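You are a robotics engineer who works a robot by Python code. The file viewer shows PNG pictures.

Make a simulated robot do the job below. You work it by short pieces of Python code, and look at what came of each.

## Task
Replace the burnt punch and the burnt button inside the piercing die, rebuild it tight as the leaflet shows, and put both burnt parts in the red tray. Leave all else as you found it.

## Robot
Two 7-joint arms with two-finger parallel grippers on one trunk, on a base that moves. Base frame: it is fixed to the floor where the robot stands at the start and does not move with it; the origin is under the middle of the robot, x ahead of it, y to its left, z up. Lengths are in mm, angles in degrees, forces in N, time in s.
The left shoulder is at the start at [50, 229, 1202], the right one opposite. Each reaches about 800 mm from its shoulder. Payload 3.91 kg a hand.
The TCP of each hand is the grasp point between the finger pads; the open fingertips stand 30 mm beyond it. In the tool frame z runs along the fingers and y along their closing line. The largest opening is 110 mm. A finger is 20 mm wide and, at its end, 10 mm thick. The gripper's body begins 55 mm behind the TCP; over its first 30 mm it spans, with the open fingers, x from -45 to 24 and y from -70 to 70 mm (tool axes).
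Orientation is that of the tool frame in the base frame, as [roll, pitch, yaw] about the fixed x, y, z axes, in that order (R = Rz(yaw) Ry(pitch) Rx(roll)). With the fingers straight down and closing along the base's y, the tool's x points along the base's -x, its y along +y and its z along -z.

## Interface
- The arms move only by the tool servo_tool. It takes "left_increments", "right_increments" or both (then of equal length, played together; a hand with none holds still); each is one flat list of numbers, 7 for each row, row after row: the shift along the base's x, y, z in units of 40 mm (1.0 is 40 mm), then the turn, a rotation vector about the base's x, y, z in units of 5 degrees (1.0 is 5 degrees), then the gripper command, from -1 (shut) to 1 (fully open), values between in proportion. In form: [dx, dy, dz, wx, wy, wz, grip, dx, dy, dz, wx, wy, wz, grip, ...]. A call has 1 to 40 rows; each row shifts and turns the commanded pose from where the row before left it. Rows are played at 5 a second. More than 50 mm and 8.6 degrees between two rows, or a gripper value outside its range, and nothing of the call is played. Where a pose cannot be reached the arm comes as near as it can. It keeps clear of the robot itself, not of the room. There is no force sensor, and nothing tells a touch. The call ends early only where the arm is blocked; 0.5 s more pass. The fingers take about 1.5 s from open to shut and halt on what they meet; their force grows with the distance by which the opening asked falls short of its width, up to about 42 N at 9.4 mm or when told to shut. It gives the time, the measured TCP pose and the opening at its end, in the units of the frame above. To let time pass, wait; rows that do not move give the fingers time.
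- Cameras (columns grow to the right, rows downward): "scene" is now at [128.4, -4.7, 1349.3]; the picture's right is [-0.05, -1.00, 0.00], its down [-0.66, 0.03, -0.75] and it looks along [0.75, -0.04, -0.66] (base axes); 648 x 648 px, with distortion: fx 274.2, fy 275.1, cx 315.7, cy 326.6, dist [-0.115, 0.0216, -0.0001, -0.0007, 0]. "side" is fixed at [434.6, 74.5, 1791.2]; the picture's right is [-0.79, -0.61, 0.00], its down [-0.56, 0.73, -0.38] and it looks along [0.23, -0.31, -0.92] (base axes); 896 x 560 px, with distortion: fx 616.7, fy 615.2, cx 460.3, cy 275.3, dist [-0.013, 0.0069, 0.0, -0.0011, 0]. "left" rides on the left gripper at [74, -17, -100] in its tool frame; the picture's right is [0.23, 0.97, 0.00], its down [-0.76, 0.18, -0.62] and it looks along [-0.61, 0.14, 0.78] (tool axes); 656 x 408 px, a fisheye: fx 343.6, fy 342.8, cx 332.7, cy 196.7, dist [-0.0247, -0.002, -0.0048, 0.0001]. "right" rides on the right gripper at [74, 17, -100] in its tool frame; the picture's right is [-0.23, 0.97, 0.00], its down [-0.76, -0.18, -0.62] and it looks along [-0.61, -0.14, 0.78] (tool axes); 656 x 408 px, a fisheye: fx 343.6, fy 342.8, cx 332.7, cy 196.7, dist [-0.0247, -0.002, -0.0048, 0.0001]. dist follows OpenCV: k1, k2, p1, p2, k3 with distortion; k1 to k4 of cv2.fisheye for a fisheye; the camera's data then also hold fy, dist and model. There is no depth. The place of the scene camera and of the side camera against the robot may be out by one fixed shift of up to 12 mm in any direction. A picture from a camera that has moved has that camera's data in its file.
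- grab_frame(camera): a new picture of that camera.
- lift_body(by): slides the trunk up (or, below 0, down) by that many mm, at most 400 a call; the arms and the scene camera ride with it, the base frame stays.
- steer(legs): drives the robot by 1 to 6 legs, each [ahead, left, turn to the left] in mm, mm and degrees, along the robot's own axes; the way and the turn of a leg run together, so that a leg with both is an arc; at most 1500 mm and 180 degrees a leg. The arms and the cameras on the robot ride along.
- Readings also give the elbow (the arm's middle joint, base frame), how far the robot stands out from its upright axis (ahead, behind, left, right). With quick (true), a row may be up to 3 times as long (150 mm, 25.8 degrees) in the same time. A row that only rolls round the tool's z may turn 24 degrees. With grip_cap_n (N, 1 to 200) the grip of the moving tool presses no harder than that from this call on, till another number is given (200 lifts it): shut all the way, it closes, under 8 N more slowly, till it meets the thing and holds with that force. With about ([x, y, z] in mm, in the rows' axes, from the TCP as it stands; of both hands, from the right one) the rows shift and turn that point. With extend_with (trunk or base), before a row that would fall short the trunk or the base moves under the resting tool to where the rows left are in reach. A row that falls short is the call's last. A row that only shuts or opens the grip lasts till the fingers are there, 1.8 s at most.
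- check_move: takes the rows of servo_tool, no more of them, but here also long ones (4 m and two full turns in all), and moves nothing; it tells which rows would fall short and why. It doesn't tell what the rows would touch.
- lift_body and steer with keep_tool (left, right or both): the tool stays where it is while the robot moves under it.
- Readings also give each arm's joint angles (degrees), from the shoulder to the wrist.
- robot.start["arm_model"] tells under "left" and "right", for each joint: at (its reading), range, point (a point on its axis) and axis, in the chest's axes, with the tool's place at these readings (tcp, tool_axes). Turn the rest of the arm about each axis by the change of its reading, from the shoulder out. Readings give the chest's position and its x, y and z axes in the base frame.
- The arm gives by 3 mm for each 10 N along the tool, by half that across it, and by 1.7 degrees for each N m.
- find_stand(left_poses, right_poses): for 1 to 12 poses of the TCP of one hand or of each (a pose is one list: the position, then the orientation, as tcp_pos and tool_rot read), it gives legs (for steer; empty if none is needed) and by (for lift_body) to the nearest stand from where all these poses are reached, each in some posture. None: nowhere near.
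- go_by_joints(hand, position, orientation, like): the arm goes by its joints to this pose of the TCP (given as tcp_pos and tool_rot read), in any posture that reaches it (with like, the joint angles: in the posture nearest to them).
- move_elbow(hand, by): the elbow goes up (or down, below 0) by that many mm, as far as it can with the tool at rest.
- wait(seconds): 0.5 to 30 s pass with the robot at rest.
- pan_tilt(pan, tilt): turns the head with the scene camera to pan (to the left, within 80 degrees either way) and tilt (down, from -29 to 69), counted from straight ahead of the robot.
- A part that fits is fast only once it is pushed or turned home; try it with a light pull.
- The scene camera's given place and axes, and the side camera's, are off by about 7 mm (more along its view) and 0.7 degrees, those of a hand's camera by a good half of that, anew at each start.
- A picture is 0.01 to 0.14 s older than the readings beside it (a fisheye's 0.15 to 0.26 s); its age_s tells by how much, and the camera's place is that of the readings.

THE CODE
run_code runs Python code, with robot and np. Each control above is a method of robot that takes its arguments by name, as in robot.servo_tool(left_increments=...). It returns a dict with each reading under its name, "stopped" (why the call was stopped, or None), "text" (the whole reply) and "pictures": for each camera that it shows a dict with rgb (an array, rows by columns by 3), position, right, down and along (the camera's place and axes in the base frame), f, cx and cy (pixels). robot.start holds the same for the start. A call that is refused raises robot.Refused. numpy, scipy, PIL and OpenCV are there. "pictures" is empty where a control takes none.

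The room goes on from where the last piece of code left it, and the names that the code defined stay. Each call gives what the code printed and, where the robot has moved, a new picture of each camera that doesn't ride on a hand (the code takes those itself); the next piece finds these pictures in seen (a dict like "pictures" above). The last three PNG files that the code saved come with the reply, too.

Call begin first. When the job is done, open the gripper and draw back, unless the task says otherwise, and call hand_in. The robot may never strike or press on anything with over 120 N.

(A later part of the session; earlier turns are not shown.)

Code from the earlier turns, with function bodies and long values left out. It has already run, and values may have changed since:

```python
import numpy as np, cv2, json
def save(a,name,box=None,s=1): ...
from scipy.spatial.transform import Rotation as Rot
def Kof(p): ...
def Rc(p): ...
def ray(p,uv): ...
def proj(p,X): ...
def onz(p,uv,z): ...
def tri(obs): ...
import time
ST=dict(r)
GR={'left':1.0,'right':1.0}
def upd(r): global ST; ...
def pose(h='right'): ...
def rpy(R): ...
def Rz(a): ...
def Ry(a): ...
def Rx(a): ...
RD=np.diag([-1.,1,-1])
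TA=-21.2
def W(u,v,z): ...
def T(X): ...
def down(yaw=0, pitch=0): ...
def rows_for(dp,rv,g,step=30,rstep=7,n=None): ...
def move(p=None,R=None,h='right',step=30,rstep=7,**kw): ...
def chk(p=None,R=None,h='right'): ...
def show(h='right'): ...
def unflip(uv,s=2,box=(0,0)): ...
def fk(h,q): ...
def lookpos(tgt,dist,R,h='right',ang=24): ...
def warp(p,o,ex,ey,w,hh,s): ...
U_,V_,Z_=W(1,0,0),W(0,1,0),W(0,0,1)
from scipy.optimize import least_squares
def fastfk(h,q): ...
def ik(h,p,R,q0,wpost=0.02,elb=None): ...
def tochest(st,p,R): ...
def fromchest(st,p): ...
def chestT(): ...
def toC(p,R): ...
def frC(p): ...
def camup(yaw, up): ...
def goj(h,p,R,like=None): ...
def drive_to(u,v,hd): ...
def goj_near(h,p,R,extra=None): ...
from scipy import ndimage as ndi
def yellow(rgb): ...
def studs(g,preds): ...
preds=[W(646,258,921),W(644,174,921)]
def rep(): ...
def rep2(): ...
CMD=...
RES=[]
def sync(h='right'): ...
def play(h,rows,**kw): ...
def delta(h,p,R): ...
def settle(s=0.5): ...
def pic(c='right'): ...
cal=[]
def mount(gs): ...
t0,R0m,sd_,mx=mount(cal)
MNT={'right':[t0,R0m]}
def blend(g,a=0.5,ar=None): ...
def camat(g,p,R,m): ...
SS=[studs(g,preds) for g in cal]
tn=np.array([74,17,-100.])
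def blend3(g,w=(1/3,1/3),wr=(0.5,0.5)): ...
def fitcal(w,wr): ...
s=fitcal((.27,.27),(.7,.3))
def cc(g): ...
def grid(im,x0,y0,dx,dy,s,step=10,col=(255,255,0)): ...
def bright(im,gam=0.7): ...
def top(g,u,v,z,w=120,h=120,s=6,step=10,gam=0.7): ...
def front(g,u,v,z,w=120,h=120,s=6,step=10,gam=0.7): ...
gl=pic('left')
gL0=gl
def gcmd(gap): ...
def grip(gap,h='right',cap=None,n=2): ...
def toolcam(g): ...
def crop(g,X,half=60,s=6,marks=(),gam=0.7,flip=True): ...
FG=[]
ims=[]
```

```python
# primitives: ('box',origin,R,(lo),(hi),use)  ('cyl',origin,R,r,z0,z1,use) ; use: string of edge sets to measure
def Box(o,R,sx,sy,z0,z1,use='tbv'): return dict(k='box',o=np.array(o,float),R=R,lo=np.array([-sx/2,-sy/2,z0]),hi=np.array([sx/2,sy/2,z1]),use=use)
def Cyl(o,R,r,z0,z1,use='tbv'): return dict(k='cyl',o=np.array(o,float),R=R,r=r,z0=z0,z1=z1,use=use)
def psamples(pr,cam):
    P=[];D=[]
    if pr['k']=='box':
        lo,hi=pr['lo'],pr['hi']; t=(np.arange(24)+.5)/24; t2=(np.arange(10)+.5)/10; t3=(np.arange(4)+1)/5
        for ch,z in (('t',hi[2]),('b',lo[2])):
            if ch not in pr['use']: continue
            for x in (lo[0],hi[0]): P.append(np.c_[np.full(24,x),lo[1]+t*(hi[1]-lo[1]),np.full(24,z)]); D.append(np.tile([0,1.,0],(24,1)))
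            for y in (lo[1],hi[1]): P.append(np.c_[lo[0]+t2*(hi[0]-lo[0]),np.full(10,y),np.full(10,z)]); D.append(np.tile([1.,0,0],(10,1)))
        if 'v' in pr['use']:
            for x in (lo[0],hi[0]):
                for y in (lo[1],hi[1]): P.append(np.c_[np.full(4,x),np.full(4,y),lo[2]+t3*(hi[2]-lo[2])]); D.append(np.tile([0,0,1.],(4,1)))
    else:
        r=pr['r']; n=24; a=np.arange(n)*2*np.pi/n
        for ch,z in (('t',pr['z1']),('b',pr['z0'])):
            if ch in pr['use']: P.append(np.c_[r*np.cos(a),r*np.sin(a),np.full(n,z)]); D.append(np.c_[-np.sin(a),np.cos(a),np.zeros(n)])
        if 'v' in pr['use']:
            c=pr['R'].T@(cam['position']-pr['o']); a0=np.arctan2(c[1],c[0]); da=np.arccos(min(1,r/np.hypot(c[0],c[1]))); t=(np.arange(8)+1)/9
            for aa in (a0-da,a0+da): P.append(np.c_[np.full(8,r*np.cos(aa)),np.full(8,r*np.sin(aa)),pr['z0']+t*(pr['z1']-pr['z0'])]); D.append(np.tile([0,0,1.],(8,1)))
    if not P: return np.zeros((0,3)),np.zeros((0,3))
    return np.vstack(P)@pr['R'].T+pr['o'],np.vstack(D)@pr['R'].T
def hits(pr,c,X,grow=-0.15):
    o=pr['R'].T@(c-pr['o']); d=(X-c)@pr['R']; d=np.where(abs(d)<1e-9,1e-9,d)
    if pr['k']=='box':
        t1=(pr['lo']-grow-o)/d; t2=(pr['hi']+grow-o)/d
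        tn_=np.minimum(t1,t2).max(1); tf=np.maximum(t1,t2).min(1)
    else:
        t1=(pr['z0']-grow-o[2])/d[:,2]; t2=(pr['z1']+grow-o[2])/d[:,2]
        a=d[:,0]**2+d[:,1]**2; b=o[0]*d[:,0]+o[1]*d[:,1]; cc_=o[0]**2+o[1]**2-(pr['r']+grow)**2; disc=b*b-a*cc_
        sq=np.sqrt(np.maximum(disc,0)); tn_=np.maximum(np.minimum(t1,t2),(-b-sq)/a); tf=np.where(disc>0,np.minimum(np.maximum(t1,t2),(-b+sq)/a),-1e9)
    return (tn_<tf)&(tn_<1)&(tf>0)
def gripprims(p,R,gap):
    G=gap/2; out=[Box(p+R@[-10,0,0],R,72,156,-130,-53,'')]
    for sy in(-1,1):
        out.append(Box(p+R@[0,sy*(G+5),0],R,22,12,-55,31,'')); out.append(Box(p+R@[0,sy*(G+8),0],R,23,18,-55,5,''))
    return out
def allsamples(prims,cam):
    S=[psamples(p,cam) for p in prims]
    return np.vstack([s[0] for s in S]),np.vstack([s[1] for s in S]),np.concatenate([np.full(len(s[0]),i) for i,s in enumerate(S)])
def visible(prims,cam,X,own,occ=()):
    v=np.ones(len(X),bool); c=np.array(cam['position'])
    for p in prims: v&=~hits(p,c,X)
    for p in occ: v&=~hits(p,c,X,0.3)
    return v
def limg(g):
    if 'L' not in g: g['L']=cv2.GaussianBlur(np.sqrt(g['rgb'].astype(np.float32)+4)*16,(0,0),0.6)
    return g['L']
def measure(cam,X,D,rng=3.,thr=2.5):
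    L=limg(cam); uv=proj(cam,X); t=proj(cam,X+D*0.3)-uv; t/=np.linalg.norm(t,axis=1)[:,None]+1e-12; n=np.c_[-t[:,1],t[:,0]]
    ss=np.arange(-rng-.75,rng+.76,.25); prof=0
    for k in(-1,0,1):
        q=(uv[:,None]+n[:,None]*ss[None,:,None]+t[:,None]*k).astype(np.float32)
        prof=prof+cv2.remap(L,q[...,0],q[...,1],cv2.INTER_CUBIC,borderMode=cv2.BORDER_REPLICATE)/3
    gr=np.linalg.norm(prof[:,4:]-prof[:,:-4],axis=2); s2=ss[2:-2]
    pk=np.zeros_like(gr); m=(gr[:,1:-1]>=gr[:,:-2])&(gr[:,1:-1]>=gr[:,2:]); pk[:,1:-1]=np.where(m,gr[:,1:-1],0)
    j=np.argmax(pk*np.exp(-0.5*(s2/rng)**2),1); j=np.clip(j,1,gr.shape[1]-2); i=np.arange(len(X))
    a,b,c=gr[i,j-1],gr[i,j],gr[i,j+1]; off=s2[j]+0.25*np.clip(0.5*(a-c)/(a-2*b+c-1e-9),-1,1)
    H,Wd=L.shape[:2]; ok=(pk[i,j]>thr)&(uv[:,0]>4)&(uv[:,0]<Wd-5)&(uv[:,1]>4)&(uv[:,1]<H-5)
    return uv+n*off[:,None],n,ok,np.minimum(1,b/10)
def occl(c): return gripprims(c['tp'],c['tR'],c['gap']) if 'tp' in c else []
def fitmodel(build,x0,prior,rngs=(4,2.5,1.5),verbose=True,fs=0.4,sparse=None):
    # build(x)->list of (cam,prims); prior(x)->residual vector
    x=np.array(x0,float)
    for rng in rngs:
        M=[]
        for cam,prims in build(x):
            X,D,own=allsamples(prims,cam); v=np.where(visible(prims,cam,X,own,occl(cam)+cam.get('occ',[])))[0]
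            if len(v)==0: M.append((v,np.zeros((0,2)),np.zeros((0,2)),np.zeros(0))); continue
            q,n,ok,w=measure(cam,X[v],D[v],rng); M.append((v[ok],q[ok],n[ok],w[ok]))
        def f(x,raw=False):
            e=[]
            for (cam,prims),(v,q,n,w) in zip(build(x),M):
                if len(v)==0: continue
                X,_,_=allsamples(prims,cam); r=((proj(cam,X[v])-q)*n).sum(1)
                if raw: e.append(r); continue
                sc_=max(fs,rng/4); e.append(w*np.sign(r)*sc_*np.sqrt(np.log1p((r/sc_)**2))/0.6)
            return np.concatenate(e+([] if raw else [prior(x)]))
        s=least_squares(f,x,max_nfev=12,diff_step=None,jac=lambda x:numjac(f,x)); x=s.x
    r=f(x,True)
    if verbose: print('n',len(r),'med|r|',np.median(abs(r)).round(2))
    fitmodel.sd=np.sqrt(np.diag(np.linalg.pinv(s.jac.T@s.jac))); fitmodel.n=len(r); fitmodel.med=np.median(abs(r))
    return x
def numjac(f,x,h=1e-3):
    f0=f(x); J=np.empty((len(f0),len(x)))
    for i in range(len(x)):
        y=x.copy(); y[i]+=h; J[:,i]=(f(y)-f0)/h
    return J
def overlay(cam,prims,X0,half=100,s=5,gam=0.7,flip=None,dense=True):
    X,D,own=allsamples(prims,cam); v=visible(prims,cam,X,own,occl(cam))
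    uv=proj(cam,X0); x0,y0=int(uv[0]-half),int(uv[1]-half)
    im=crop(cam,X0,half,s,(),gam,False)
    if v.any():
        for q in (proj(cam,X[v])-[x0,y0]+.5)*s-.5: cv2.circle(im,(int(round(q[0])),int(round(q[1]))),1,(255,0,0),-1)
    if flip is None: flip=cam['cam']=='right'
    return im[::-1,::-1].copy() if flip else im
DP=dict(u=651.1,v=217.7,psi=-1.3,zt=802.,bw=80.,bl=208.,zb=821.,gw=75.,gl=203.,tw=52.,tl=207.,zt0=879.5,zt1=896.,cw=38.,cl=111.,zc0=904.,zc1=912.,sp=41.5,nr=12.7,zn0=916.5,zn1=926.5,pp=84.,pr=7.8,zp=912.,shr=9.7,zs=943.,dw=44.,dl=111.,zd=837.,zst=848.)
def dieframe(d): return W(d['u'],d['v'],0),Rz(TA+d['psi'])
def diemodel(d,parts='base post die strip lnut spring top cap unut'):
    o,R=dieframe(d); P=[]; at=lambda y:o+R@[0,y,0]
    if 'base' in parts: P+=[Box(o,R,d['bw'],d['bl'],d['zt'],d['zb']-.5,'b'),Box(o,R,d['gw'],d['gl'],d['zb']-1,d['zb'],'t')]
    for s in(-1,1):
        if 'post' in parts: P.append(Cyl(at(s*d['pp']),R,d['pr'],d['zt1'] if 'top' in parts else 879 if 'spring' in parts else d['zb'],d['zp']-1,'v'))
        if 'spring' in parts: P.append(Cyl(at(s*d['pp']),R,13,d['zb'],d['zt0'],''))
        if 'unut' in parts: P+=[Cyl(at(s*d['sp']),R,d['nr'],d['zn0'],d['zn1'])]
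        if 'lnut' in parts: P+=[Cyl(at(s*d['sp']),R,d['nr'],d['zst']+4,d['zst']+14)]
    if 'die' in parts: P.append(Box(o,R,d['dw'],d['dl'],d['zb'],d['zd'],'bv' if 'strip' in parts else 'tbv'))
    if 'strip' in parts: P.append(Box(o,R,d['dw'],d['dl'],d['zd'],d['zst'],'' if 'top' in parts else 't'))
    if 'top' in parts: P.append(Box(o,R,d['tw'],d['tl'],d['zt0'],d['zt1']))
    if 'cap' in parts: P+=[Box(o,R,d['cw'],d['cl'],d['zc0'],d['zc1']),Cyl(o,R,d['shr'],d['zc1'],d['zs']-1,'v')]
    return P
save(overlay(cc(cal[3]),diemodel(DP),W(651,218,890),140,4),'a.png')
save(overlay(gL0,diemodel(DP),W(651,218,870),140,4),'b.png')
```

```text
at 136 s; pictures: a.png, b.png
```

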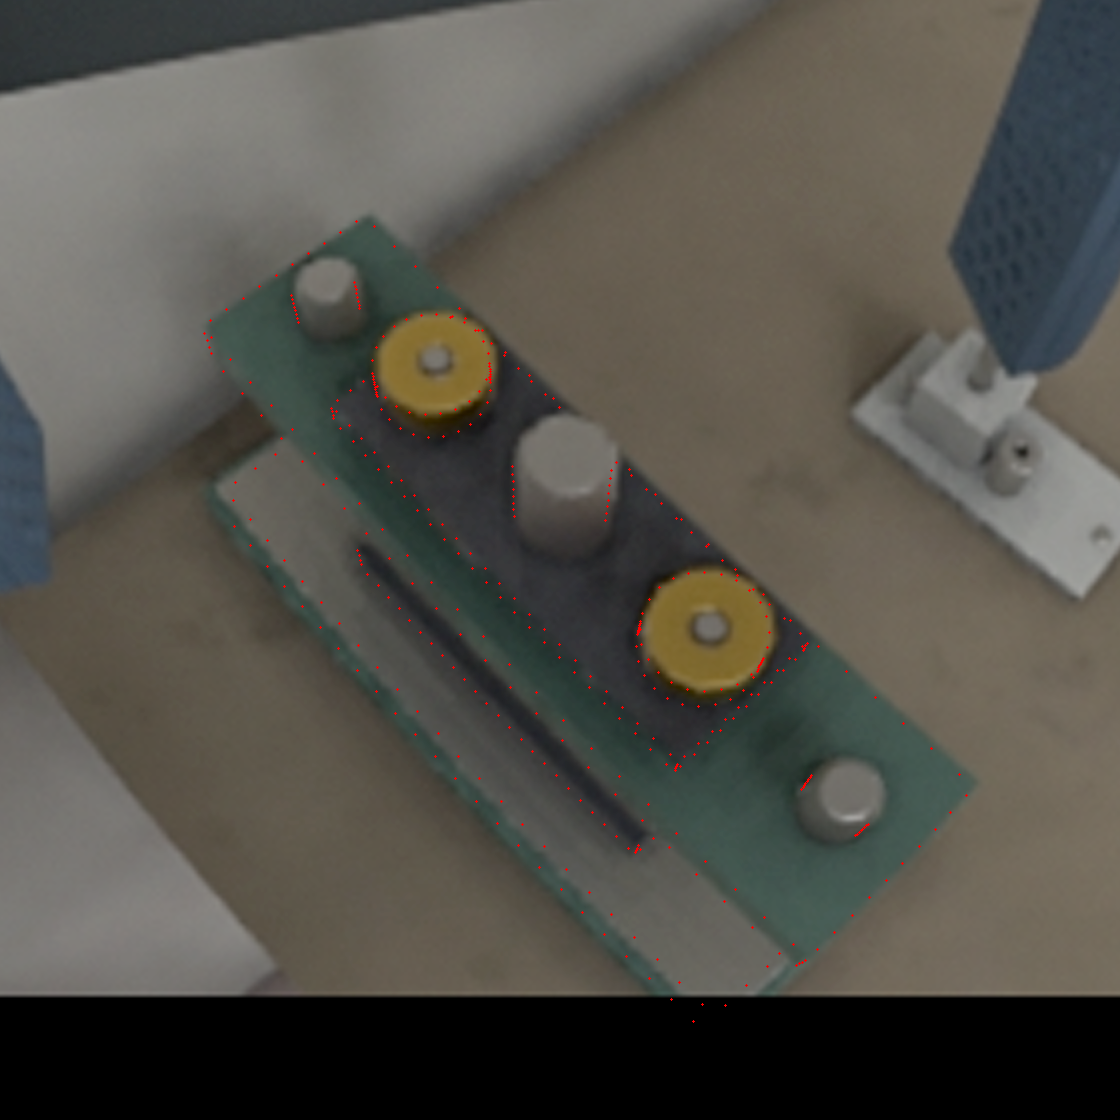

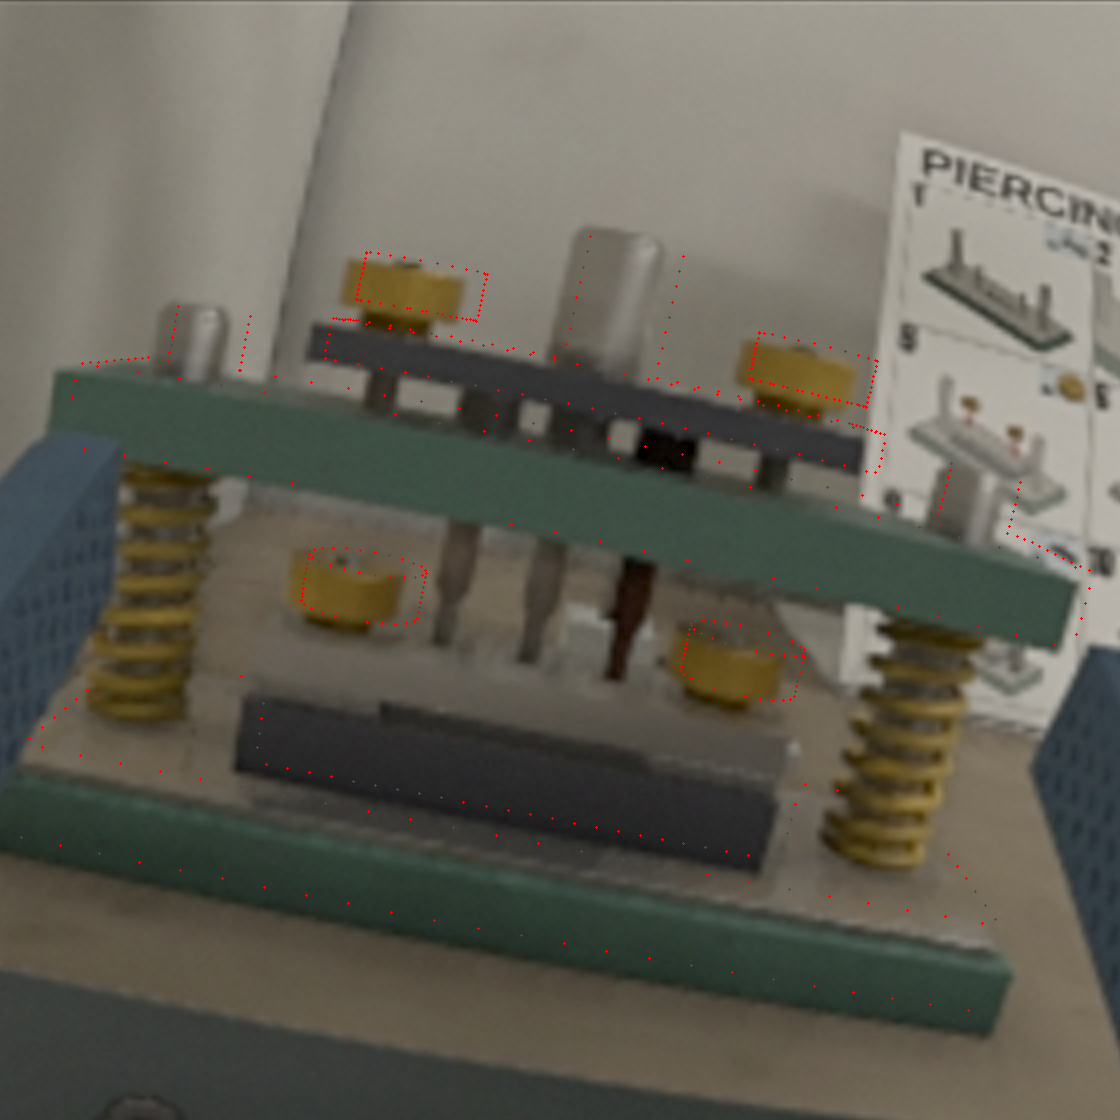

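```python
def adj(c,d,piv=None):
    c=dict(c); Rr=Rot.from_rotvec(d[3:6],degrees=True).as_matrix()
    if piv is None: piv=c.get('tp',c['position'])
    c['position']=piv+Rr@(c['position']-piv)+d[:3]
    for k in('right','down','along'): c[k]=Rr@c[k]
    if 'tp' in c: c['tp']=piv+Rr@(c['tp']-piv)+d[:3]; c['tR']=Rr@c['tR']
    return c
def bundle(gs,camf,primf,xg,sg,sv,rngs=(4,3,2,1.5,1.5),xv=None):
    # camf(g,xg)->cam ; primf(xg,i)->prims ; sg prior sd of the global params; sv prior sd per view (n,6)
    xg=np.array(xg,float); x0=xg.copy(); n=len(gs); ng=len(xg); xv=np.zeros((n,6)) if xv is None else xv.copy(); sv=np.array(sv,float)
    for g in gs: limg(g)
    for rng in rngs:
        H=np.zeros((ng+6*n,)*2); b=np.zeros(ng+6*n); allr=[]
        for i,g in enumerate(gs):
            cam=adj(camf(g,xg),xv[i]); prims=primf(xg,i); X,D,own=allsamples(prims,cam)
            v=np.where(visible(prims,cam,X,own,occl(cam)+g.get('occ',[])))[0]
            q,nn,ok,w=measure(cam,X[v],D[v],rng); v,q,nn,w=v[ok],q[ok],nn[ok],w[ok]
            def res(xg_,xv_,same=False):
                c=adj(camf(g,xg_),xv_); XX=X if same else allsamples(primf(xg_,i),cam)[0]
                return ((proj(c,XX[v])-q)*nn).sum(1)
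            r=res(xg,xv[i]); allr.append(r); J=np.zeros((len(r),ng+6))
            for k in range(ng): y=xg.copy(); y[k]+=1e-3; J[:,k]=(res(y,xv[i])-r)/1e-3
            for k in range(6): y=xv[i].copy(); y[k]+=1e-3; J[:,ng+k]=(res(xg,y,True)-r)/1e-3
            ww=w**2/(1+(r/max(.35,rng/4))**2)/0.8**2
            idx=np.r_[np.arange(ng),ng+6*i+np.arange(6)]
            H[np.ix_(idx,idx)]+=J.T@(J*ww[:,None]); b[idx]+=J.T@(ww*r)
        pw=1/np.r_[sg,sv.ravel()]**2; H+=np.diag(pw); b+=pw*np.r_[xg-x0,xv.ravel()]
        dx=-np.linalg.solve(H,b); xg+=dx[:ng]; xv+=dx[ng:].reshape(n,6)
    bundle.sd=np.sqrt(np.diag(np.linalg.inv(H))); bundle.med=[float(np.median(abs(r)).round(2)) for r in allr]; bundle.n=[len(r) for r in allr]
    return xg,xv
t_=time.time()
DP.update(zt=799.,zb=819.)
keys=list(DP); M0=[MNT['right'][0].copy(),MNT['right'][1].copy()]
def camf(g,x):
    if g['cam']!='right': return g
    return camat(g,*blend3(g,(.27,.27),(.7,.3)),[M0[0]+x[-6:-3],Rot.from_rotvec(x[-3:],degrees=True).as_matrix()@M0[1]])
gs=cal+[gL0]; xv=np.zeros((len(gs),6)); xv[-1,:3]=W(0,-3.3,1.6)
sv=np.tile([.45,.45,.45,.08,.08,.08],(len(gs),1)); sv[-1]=[4,4,4,.6,.6,.6]
xg,xv=bundle(gs,camf,lambda x,i:diemodel(dict(zip(keys,x))),[DP[k] for k in keys]+[0]*6,[3]*len(keys)+[2,2,2,.4,.4,.4],sv,rngs=(4,3,3,2,1.5,1.5),xv=xv)
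print(time.time()-t_,bundle.med,bundle.n)
print({k:(round(v,2),round(s,2)) for k,v,s in zip(keys,xg,bundle.sd)}); print(xg[-6:],bundle.sd[len(keys):len(keys)+6]); print(xv)
D1=dict(zip(keys,xg))
save(overlay(adj(camf(cal[3],xg),xv[3]),diemodel(D1),W(651,218,890),140,4),'a.png')
save(overlay(adj(gL0,xv[-1]),diemodel(D1),W(651,218,870),140,4),'b.png')
```

```text
10.588799715042114 [0.25, 0.22, 0.31, 0.26, 0.24, 0.21, 0.23, 0.22, 0.22, 0.22, 0.26, 0.2, 0.18, 0.28, 0.2, 0.32] [302, 286, 345, 402, 361, 365, 375, 344, 389, 388, 376, 350, 370, 319, 384, 519]
{'u': (np.float64(651.21), np.float64(0.18)), 'v': (np.float64(217.81), np.float64(0.18)), 'psi': (np.float64(-1.49), np.float64(0.14)), 'zt': (np.float64(797.49), np.float64(0.72)), 'bw': (np.float64(76.36), np.float64(0.42)), 'bl': (np.float64(208.0), np.float64(3.0)), 'zb': (np.float64(819.96), np.float64(0.65)), 'gw': (np.float64(81.6), np.float64(0.32)), 'gl': (np.float64(210.89), np.float64(0.77)), 'tw': (np.float64(53.14), np.float64(0.19)), 'tl': (np.float64(208.2), np.float64(0.72)), 'zt0': (np.float64(879.73), np.float64(0.55)), 'zt1': (np.float64(895.66), np.float64(0.53)), 'cw': (np.float64(39.51), np.float64(0.15)), 'cl': (np.float64(110.82), np.float64(0.4)), 'zc0': (np.float64(904.52), np.float64(0.52)), 'zc1': (np.float64(911.74), np.float64(0.52)), 'sp': (np.float64(41.76), np.float64(0.15)), 'nr': (np.float64(12.86), np.float64(0.05)), 'zn0': (np.float64(916.49), np.float64(0.52)), 'zn1': (np.float64(925.97), np.float64(0.51)), 'pp': (np.float64(84.52), np.float64(0.3)), 'pr': (np.float64(7.97), np.float64(0.05)), 'zp': (np.float64(912.0), np.float64(3.0)), 'shr': (np.float64(10.07), np.float64(0.05)), 'zs': (np.float64(943.0), np.float64(3.0)), 'dw': (np.float64(49.1), np.float64(0.25)), 'dl': (np.float64(110.93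), np.float64(0.45)), 'zd': (np.float64(837.0), np.float64(3.0)), 'zst': (np.float64(849.08), np.float64(0.58))}
[ 0.96  0.5  -2.13  0.02  0.01  0.04] [0.4  0.32 0.86 0.04 0.05 0.14]
[[ 0.29 -0.23  0.   -0.02 -0.   -0.01]
 [ 0.7  -0.37  0.06  0.01  0.01  0.02]
 [-0.22 -0.08  0.05  0.    0.08 -0.01]
 [-0.49  0.63 -0.63  0.04  0.04 -0.03]
 [-0.39 -0.01  0.13  0.   -0.01 -0.01]
 [-0.08 -0.15  0.46 -0.02 -0.02 -0.  ]
 [ 0.21  0.36 -0.02 -0.   -0.01 -0.02]
 [ 0.46  0.22 -0.02  0.03 -0.02  0.04]
 [-0.12  0.25  0.27 -0.03  0.02 -0.01]
 [-0.05 -0.6  -0.19 -0.08  0.02 -0.03]
 [ 0.06 -0.57 -0.28  0.01  0.04 -0.  ]
 [ 0.09  0.73  0.19  0.01 -0.02  0.  ]
 [-0.03 -0.04  0.07 -0.01 -0.04 -0.02]
 [-0.28 -0.33 -0.32 -0.    0.02  0.01]
 [-0.13  0.23  0.23 -0.02  0.03  0.08]
 [-1.67 -2.93 -0.1  -0.44 -0.23  0.02]]
at 136 s; pictures: a.png, b.png
```

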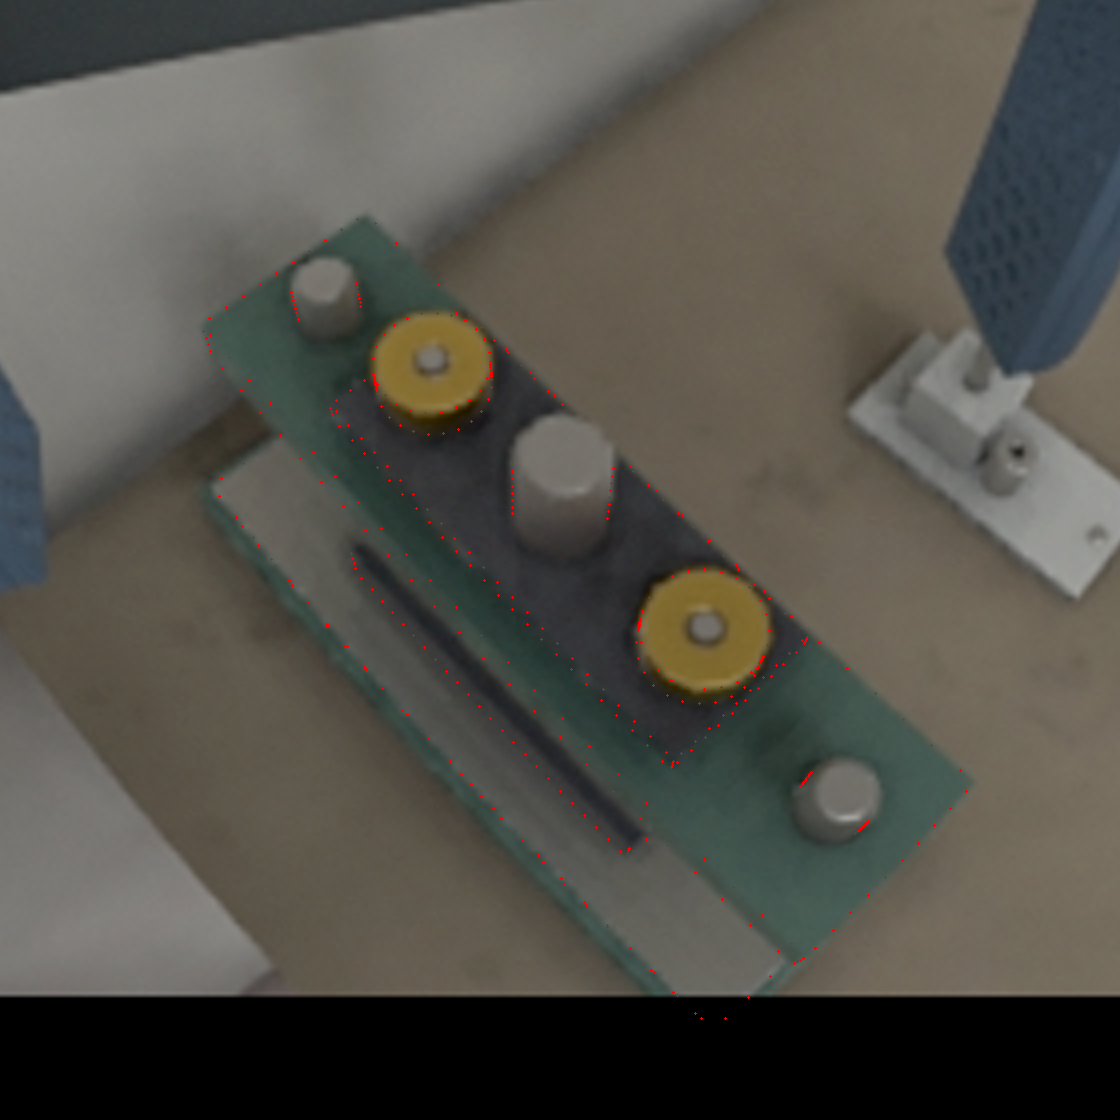

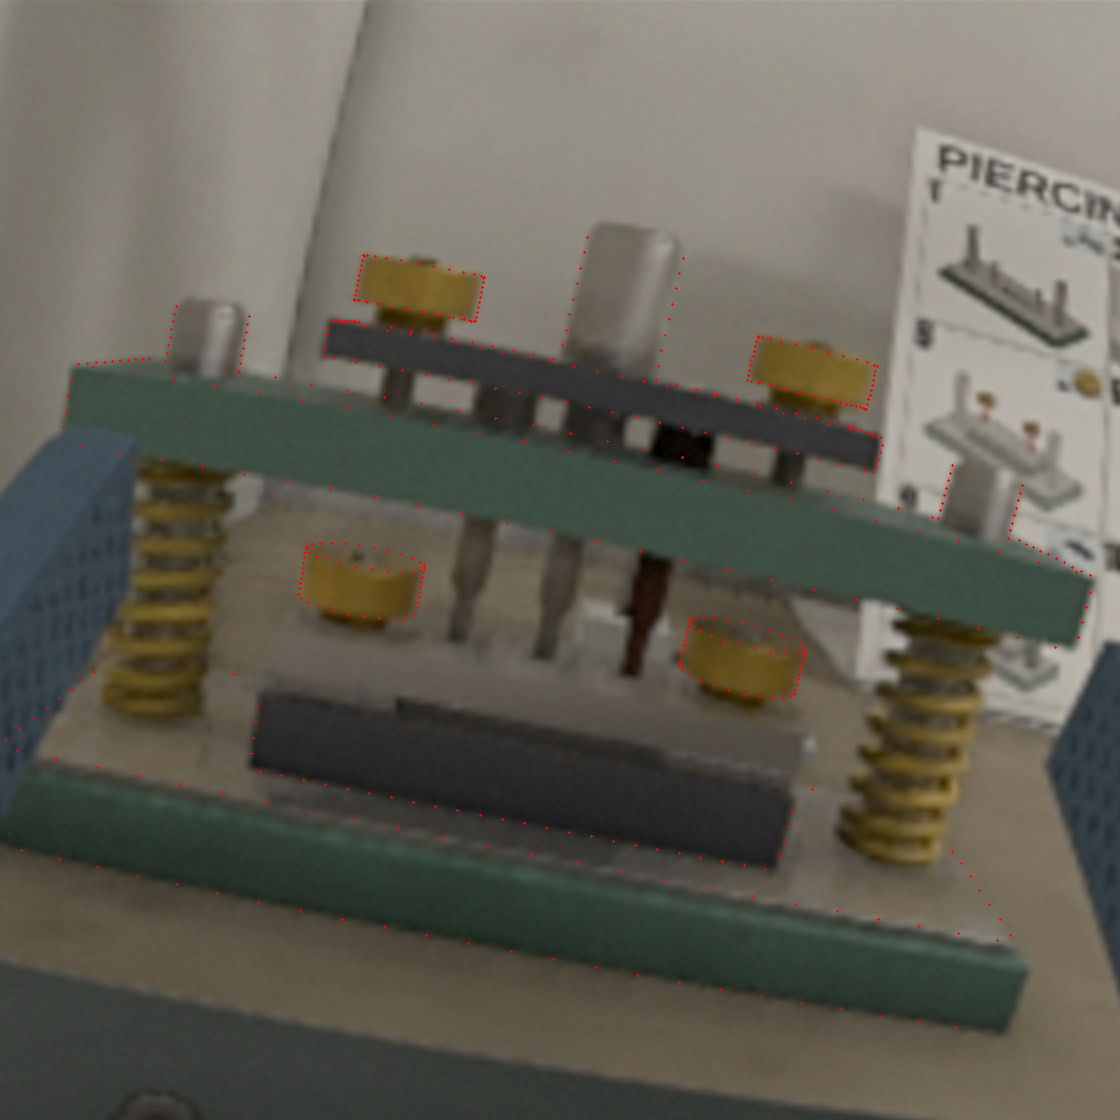

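```python
DP=dict(D1); DP.update(zt=800.,bw=86.,bl=215.,sp=42.,pp=85.,zb=820.,zt0=880.,zt1=896.,zc0=904.,zc1=912.,zn0=916.,zn1=926.)
sg=dict.fromkeys(keys,3.); sg.update(sp=.08,pp=.15,zb=.5,zt=1.)
M0=[M0[0]+xg[-6:-3],Rot.from_rotvec(xg[-3:],degrees=True).as_matrix()@M0[1]]
xg,xv=bundle(gs,camf,lambda x,i:diemodel(dict(zip(keys,x))),[DP[k] for k in keys]+[0]*6,[sg[k] for k in keys]+[2,2,2,.4,.4,.4],sv,rngs=(3,2,1.5,1.5),xv=xv)
D1=dict(zip(keys,map(float,xg))); print({k:round(v,2) for k,v in D1.items()}); print(xg[-6:],xv[-1],bundle.med)
MNT['right']=[M0[0]+xg[-6:-3],Rot.from_rotvec(xg[-3:],degrees=True).as_matrix()@M0[1]]; print(MNT['right'][0])
LADJ=xv[-1].copy(); LREF=adj(gL0,LADJ)
def cl(g):
    c=dict(g); c.update({k:LREF[k] for k in('position','right','down','along')}); return c
def locate(g,prims,sv=None,rngs=(4,2.5,1.5,1.5),v=True):
    c=cc(g) if g['cam']=='right' else cl(g)
    if sv is None: sv=[.6,.6,.6,.1,.1,.1] if g['cam']=='right' else [1,1,1,.15,.15,.15]
    _,x=bundle([c],lambda g,x:g,lambda x,i:prims,[],[],[sv],rngs)
    c=adj(c,x[0])
    if v: print(g['cam'],'loc',T(x[0,:3]),x[0,3:],'n',bundle.n,bundle.med, *(['tcp',T(c['tp']),'-cmd',T(c['tp']-g['cp'])] if 'tp' in c else []))
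    return c
def DW(x,y,z):  # die frame -> base
    o,R=dieframe(D1); return o+R@np.array([x,y,z],float)
def DT(X):
    o,R=dieframe(D1); return (np.array(X)-o)@R
def dd(yaw=0,pitch=0): return down(yaw+D1['psi'],pitch)
def dtop(g,x,y,z,w=80,h=80,s=8,step=10,gam=0.7):
    o,R=dieframe(D1); return grid(bright(warp(g,DW(x,y,z),-R[:,1],-R[:,0],w,h,s),gam),y,x,-1,-1,s,step)
def dfront(g,x,y,z,w=120,h=120,s=6,step=10,gam=0.7):
    o,R=dieframe(D1); return grid(bright(warp(g,DW(x,y,z),-R[:,1],-Z_,w,h,s),gam),y,z,-1,-1,s,step)
grip(36)
move(W(690,60,1010),dd(0)); move(DW(0,-42,985),dd(0)); settle()
g=pic(); c=locate(g,diemodel(D1))
move(DW(0,-42,962),dd(0),step=10); settle(); g=pic(); c=locate(g,diemodel(D1)); print(DT(c['tp']))
save(overlay(c,diemodel(D1),DW(0,-42,926),110,4),'a.png')
c2=locate(pic('left'),diemodel(D1)); save(dfront(c2,0,-30,920,140,100,7),'b.png')
```

```text
{'u': 651.23, 'v': 217.82, 'psi': -1.51, 'zt': 799.52, 'bw': 85.87, 'bl': 215.0, 'zb': 819.88, 'gw': 82.05, 'gl': 211.97, 'tw': 53.42, 'tl': 209.32, 'zt0': 879.85, 'zt1': 895.87, 'cw': 39.76, 'cl': 111.4, 'zc0': 904.77, 'zc1': 912.04, 'sp': 42.0, 'nr': 12.93, 'zn0': 916.8, 'zn1': 926.34, 'pp': 84.98, 'pr': 8.02, 'zp': 912.0, 'shr': 10.12, 'zs': 943.0, 'dw': 49.44, 'dl': 111.45, 'zd': 837.0, 'zst': 849.15}
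[ 0.47  0.19 -1.43  0.01 -0.    0.02] [-2.85 -2.39  0.04 -0.45 -0.26  0.02] [0.26, 0.23, 0.32, 0.25, 0.22, 0.21, 0.23, 0.21, 0.22, 0.23, 0.27, 0.2, 0.2, 0.26, 0.19, 0.34]
[  74.16   17.16 -104.83]
right loc [-0.35  0.39  0.22] [0.02 0.01 0.02] n [357] [0.19] tcp [648.76 176.51 985.98] -cmd [-1.37  0.68  0.98]
right loc [0.09 0.06 0.1 ] [ 0.   -0.02 -0.01] n [346] [0.18] tcp [649.24 175.57 962.85] -cmd [-0.89 -0.27  0.85]
[ -0.88 -42.29 962.85]
left loc [ 0.08 -0.08  0.1 ] [0.02 0.04 0.02] n [519] [0.33]
at 141 s; pictures: scene, side, a.png, b.png
```

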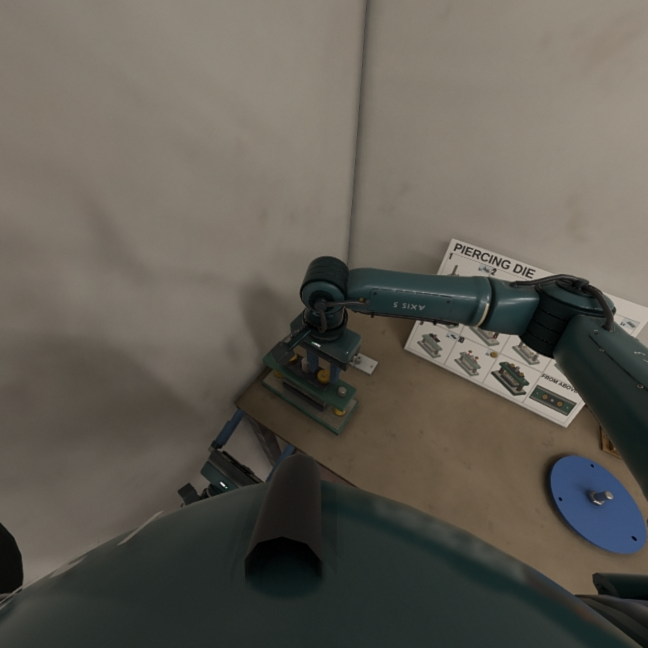

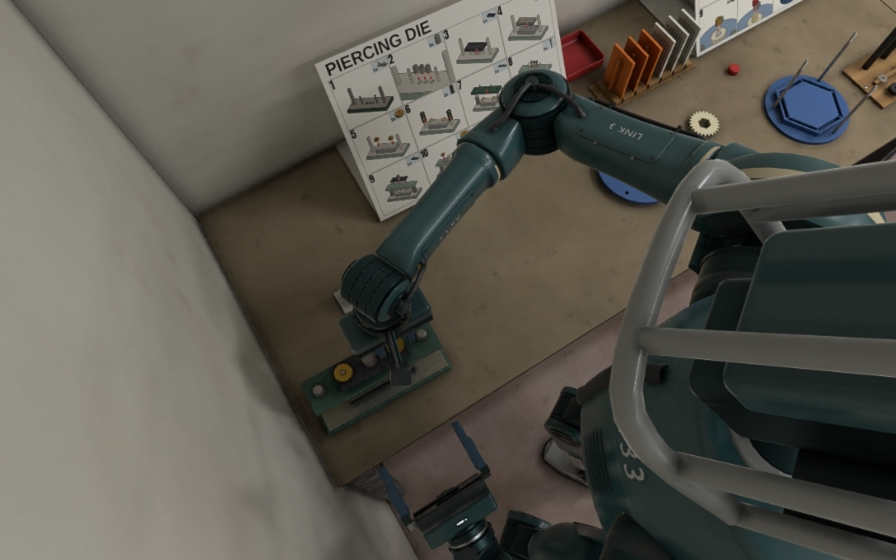

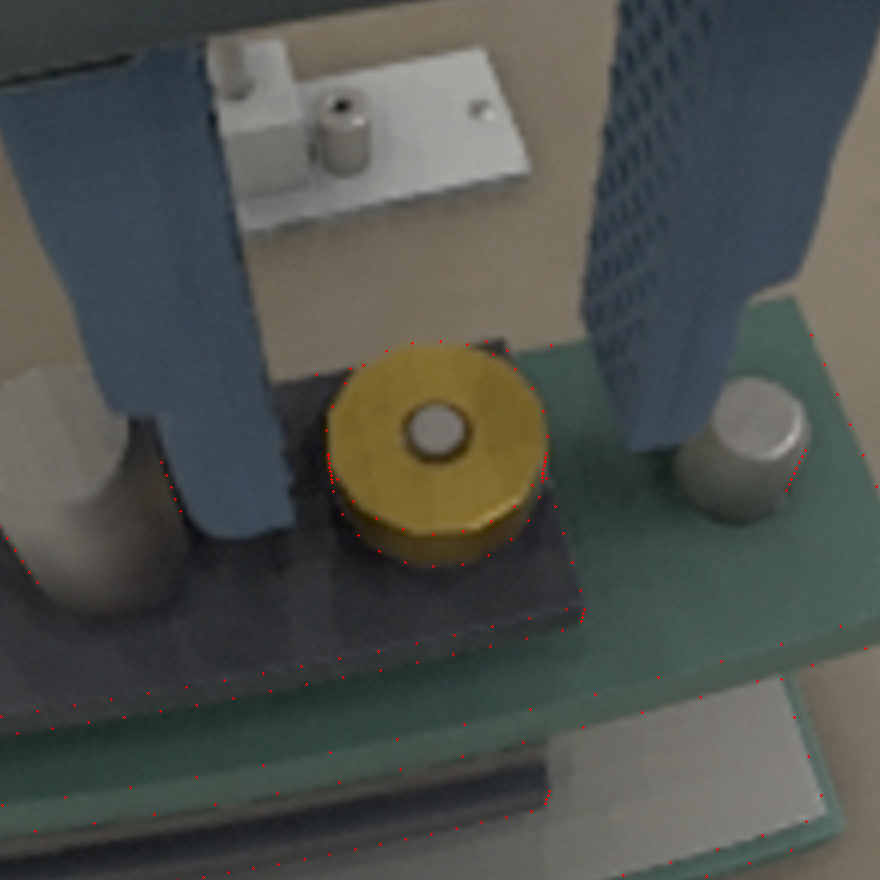

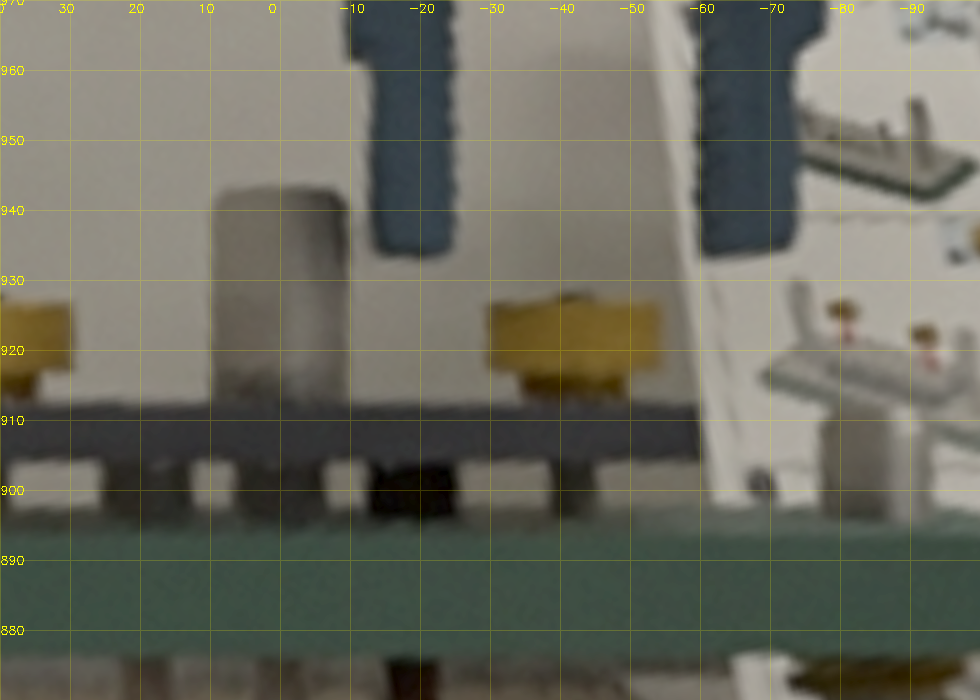

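```python
bs=np.array([adj(camf(g,xg),xv[i])['tp']-g['cp'] for i,g in enumerate(cal)]); print(T(bs.mean(0)),T(bs).std(0))
print(np.mean([r[2] for r in RES],0),np.std([r[2] for r in RES],0),np.mean([r[1] for r in RES],0))
CMD['right'][0]=CMD['right'][0]+W(-0.45,-0.25,0.5)
def err(): 
    p,R=pose(); return 'e',T(p-CMD['right'][0]),T(Rot.from_matrix(R@CMD['right'][1].T).as_rotvec(degrees=True)),'gap',ST['right_finger_gap']
grip(33)
move(DW(0,-42,947),dd(0),step=8); settle(); print(*err())
play('right',[[0,0,0,0,0,0,-1]]*2,grip_cap_n=200); settle(); print(*err())
c=locate(pic(),diemodel(D1)); a1=overlay(c,diemodel(D1),DW(0,-42,926),90,4)
for k in range(4):
    move(None,dd(10*(k+1)),rstep=4); print(*err())
settle(); c=locate(pic(),diemodel(D1)); a2=overlay(c,diemodel(D1),DW(0,-42,926),90,4)
save(np.hstack([a1,a2]),'a.png')
c2=locate(pic('left'),diemodel(D1)); save(dfront(c2,0,-30,920,140,100,7),'b.png')
```

```text
[-0.25 -0.58  0.39] [0.6  0.61 0.45]
[-0.08  0.06  0.09] [0.13 0.16 0.17] [-0.6  -0.6   0.19]
e [-1.47 -0.4  -1.7 ] [-0.1   0.1   0.01] gap 33.1
e [-1.41 -0.27 -1.7 ] [-0.1   0.1   0.01] gap 24.6
right loc [-0.16 -0.13 -0.46] [ 0.   -0.01  0.05] n [319] [0.2] tcp [649.22 175.9  946.24] -cmd [-0.91  0.06 -0.76]
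e [-1.06 -0.34 -1.7 ] [-0.16  0.38 -0.19] gap 24.6
e [-0.99 -0.53 -1.6 ] [-0.03  0.41 -0.19] gap 24.6
e [-1.23 -0.73 -1.6 ] [-0.14  0.26 -0.29] gap 24.6
e [-1.1  -0.79 -1.6 ] [-0.22 -0.05 -0.29] gap 24.6
right loc [ 0.15 -0.02 -0.2 ] [ 0.01 -0.09 -0.09] n [269] [0.33] tcp [649.39 175.38 946.29] -cmd [-0.74 -0.46 -0.71]
left loc [ 0.36 -0.14  0.15] [0.04 0.05 0.  ] n [513] [0.35]
at 149 s; pictures: scene, side, a.png, b.png
```

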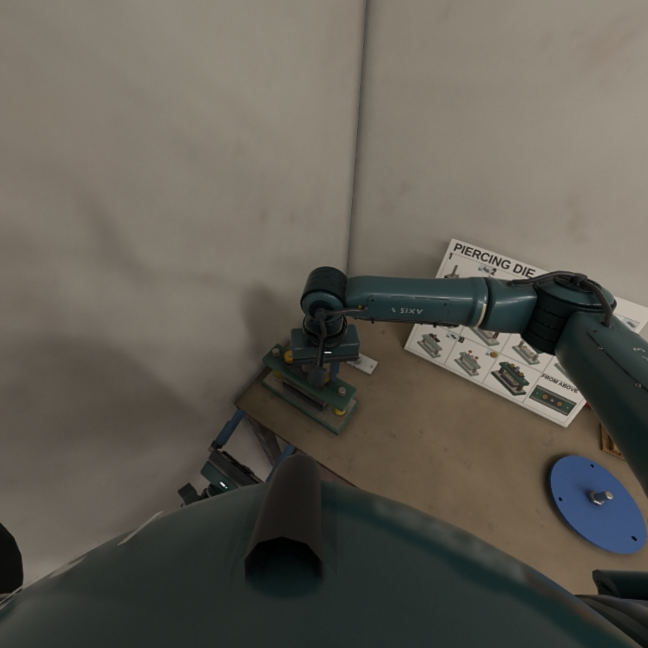

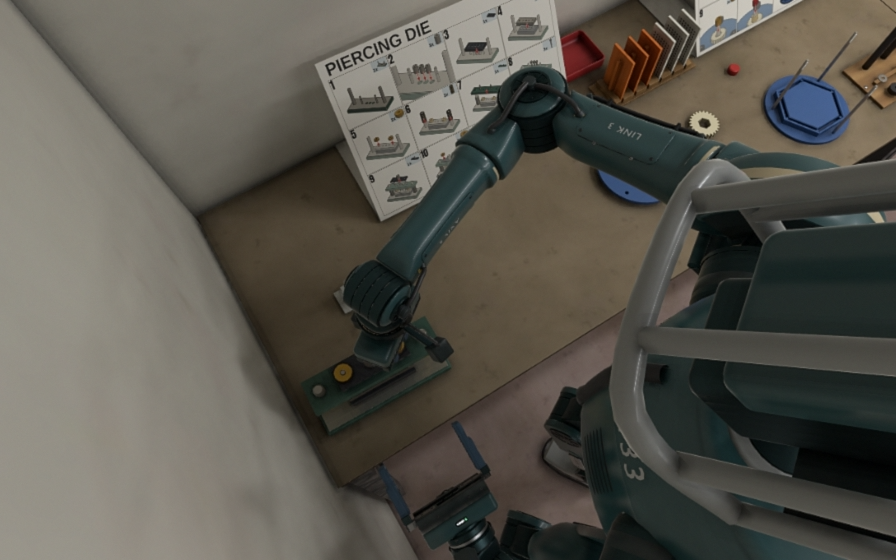

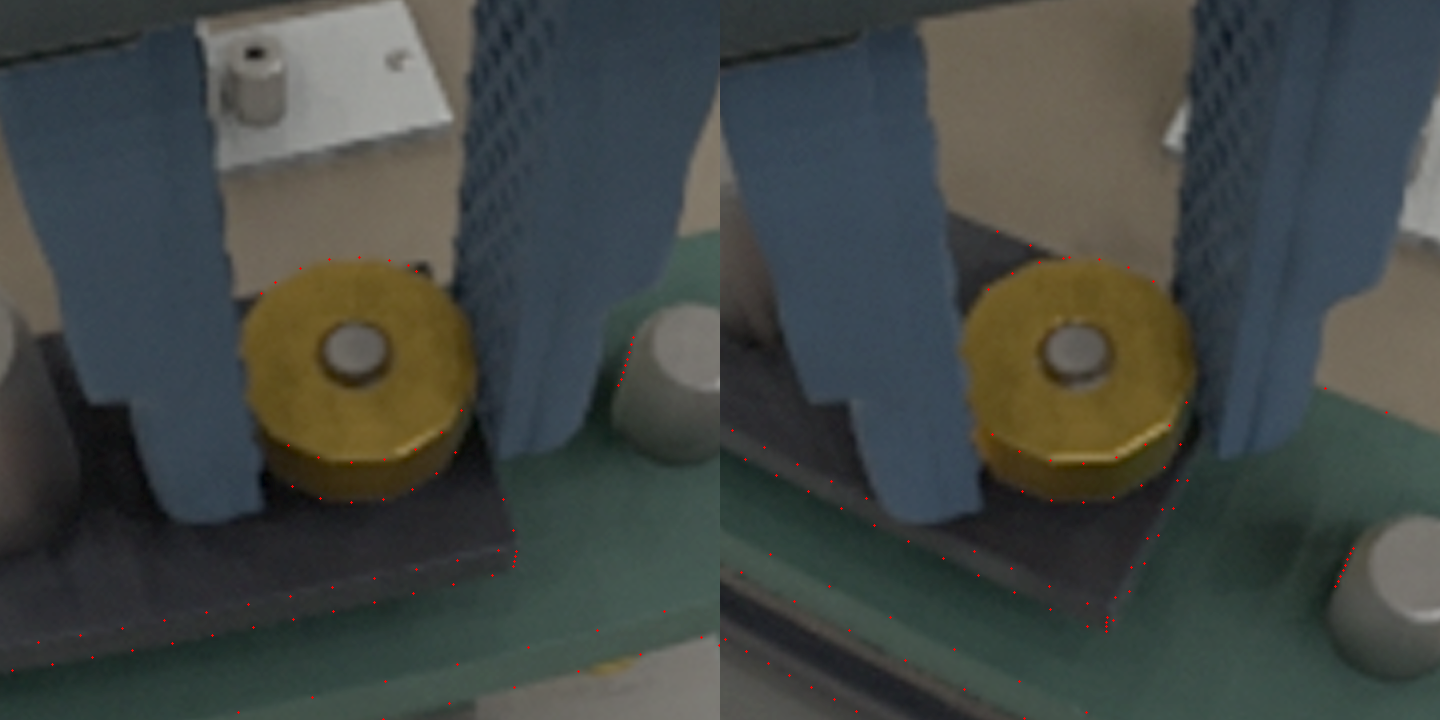

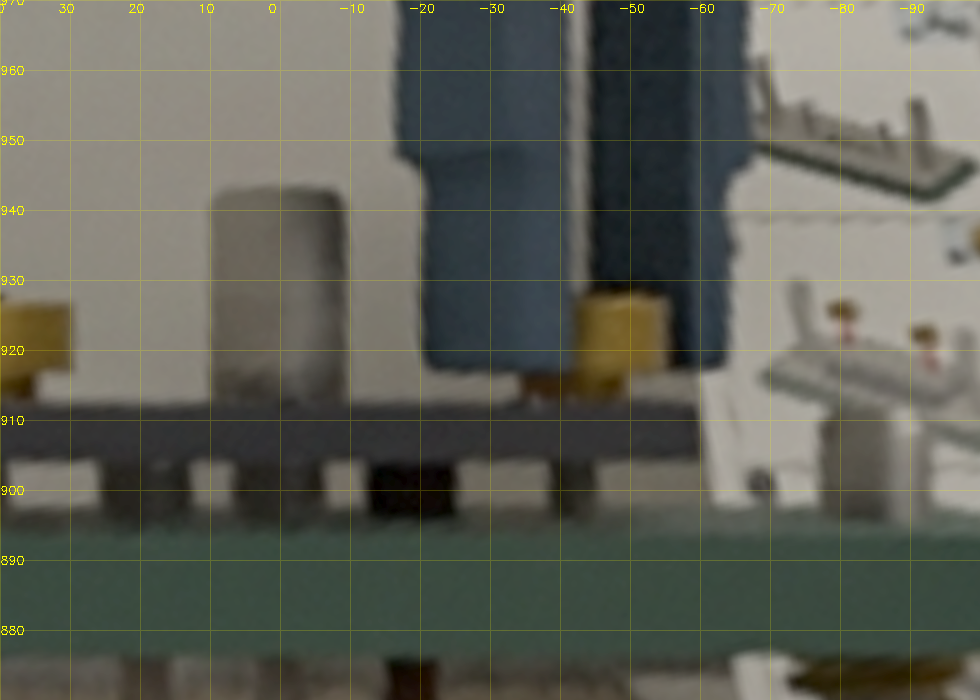

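```python
def leftpic(prims=None,v=False):
    g=pic('left'); p,R=CMD['right']; g['occ']=gripprims(p,R,ST['right_finger_gap'])
    return locate(g,basemodel() if prims is None else prims,v=v)
STATE='base post die strip lnut spring top cap'
def basemodel(): return diemodel(D1,STATE)
def nutz(c,y,z0,z1):
    o,R=dieframe(D1); s=10
    im=warp(c,DW(0,y,(z0+z1)/2),-R[:,1],-Z_,6,z1-z0,s).astype(float)
    pr=((im[...,0]-im[...,2])/(im[...,0]+10)).mean(1); zz=z1-(np.arange(len(pr))+.5)/s
    pr2=(im[...,0]-im[...,2]).mean(1)
    gr=np.gradient(ndi.gaussian_filter1d(im[...,2].mean(1),3))
    m=np.where(pr2>0.5*(pr2.max()+np.median(pr2[:30])))[0]
    return round(zz[m[0]],2),round(zz[m[-1]],2)
def roll(yaw,dz=0,rs=8,g=None):
    p,R=CMD['right']; cur=curyaw(); da=yaw-cur; n=max(1,int(np.ceil(abs(da)/rs)))
    return play('right',[[0,0,dz/40/n,0,0,da/5/n,GR['right'] if g is None else g]]*n)
def curyaw():
    R=Rz(-(TA+D1['psi']))@CMD['right'][1]@RD.T; a=np.degrees(np.arctan2(R[1,0],R[0,0])); return a if a>-110 else a+360
def shut(cap=200): 
    play('right',[[0,0,0,0,0,0,-1]]*2,grip_cap_n=cap); return ST['right_finger_gap']
roll(100,0.3); print(*err()); grip(33); roll(0); settle()
c2=leftpic(v=True); print(nutz(c2,-42,905,945),nutz(c2,42,905,945))
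for k in range(2):
    shut(); roll(100,0.5); print(*err()); grip(33); roll(0); settle()
    c2=leftpic(); print(nutz(c2,-42,905,945),nutz(c2,42,905,945),CMD['right'][0][2])
save(dfront(c2,0,-30,920,140,100,7),'b.png')
c=locate(pic(),basemodel()); save(crop(c,DW(0,-42,926),90,5),'a.png')
```

```text
e [-0.35 -1.35  0.  ] [-0.27 -0.24 -0.19] gap 24.6
left loc [ 0.24 -0.14  0.08] [0.05 0.03 0.  ] n [413] [0.3]
(np.float64(927.25), np.float64(916.15)) (np.float64(926.75), np.float64(915.95))
e [ 0.52  0.27 -1.1 ] [-0.27 -0.24  0.21] gap 23.6
(np.float64(927.45), np.float64(916.65)) (np.float64(926.75), np.float64(915.85)) 947.8000000000001
e [ 0.02  0.18 -0.7 ] [-0.34 -0.45  0.11] gap 22.8
(np.float64(927.85), np.float64(916.95)) (np.float64(926.75), np.float64(916.05)) 948.3000000000002
right loc [-0.1   0.44 -1.  ] [ 0.04 -0.05 -0.09] n [238] [0.28] tcp [649.53 176.11 947.47] -cmd [-0.59  0.27 -0.83]
at 171 s; pictures: scene, side, b.png, a.png
```

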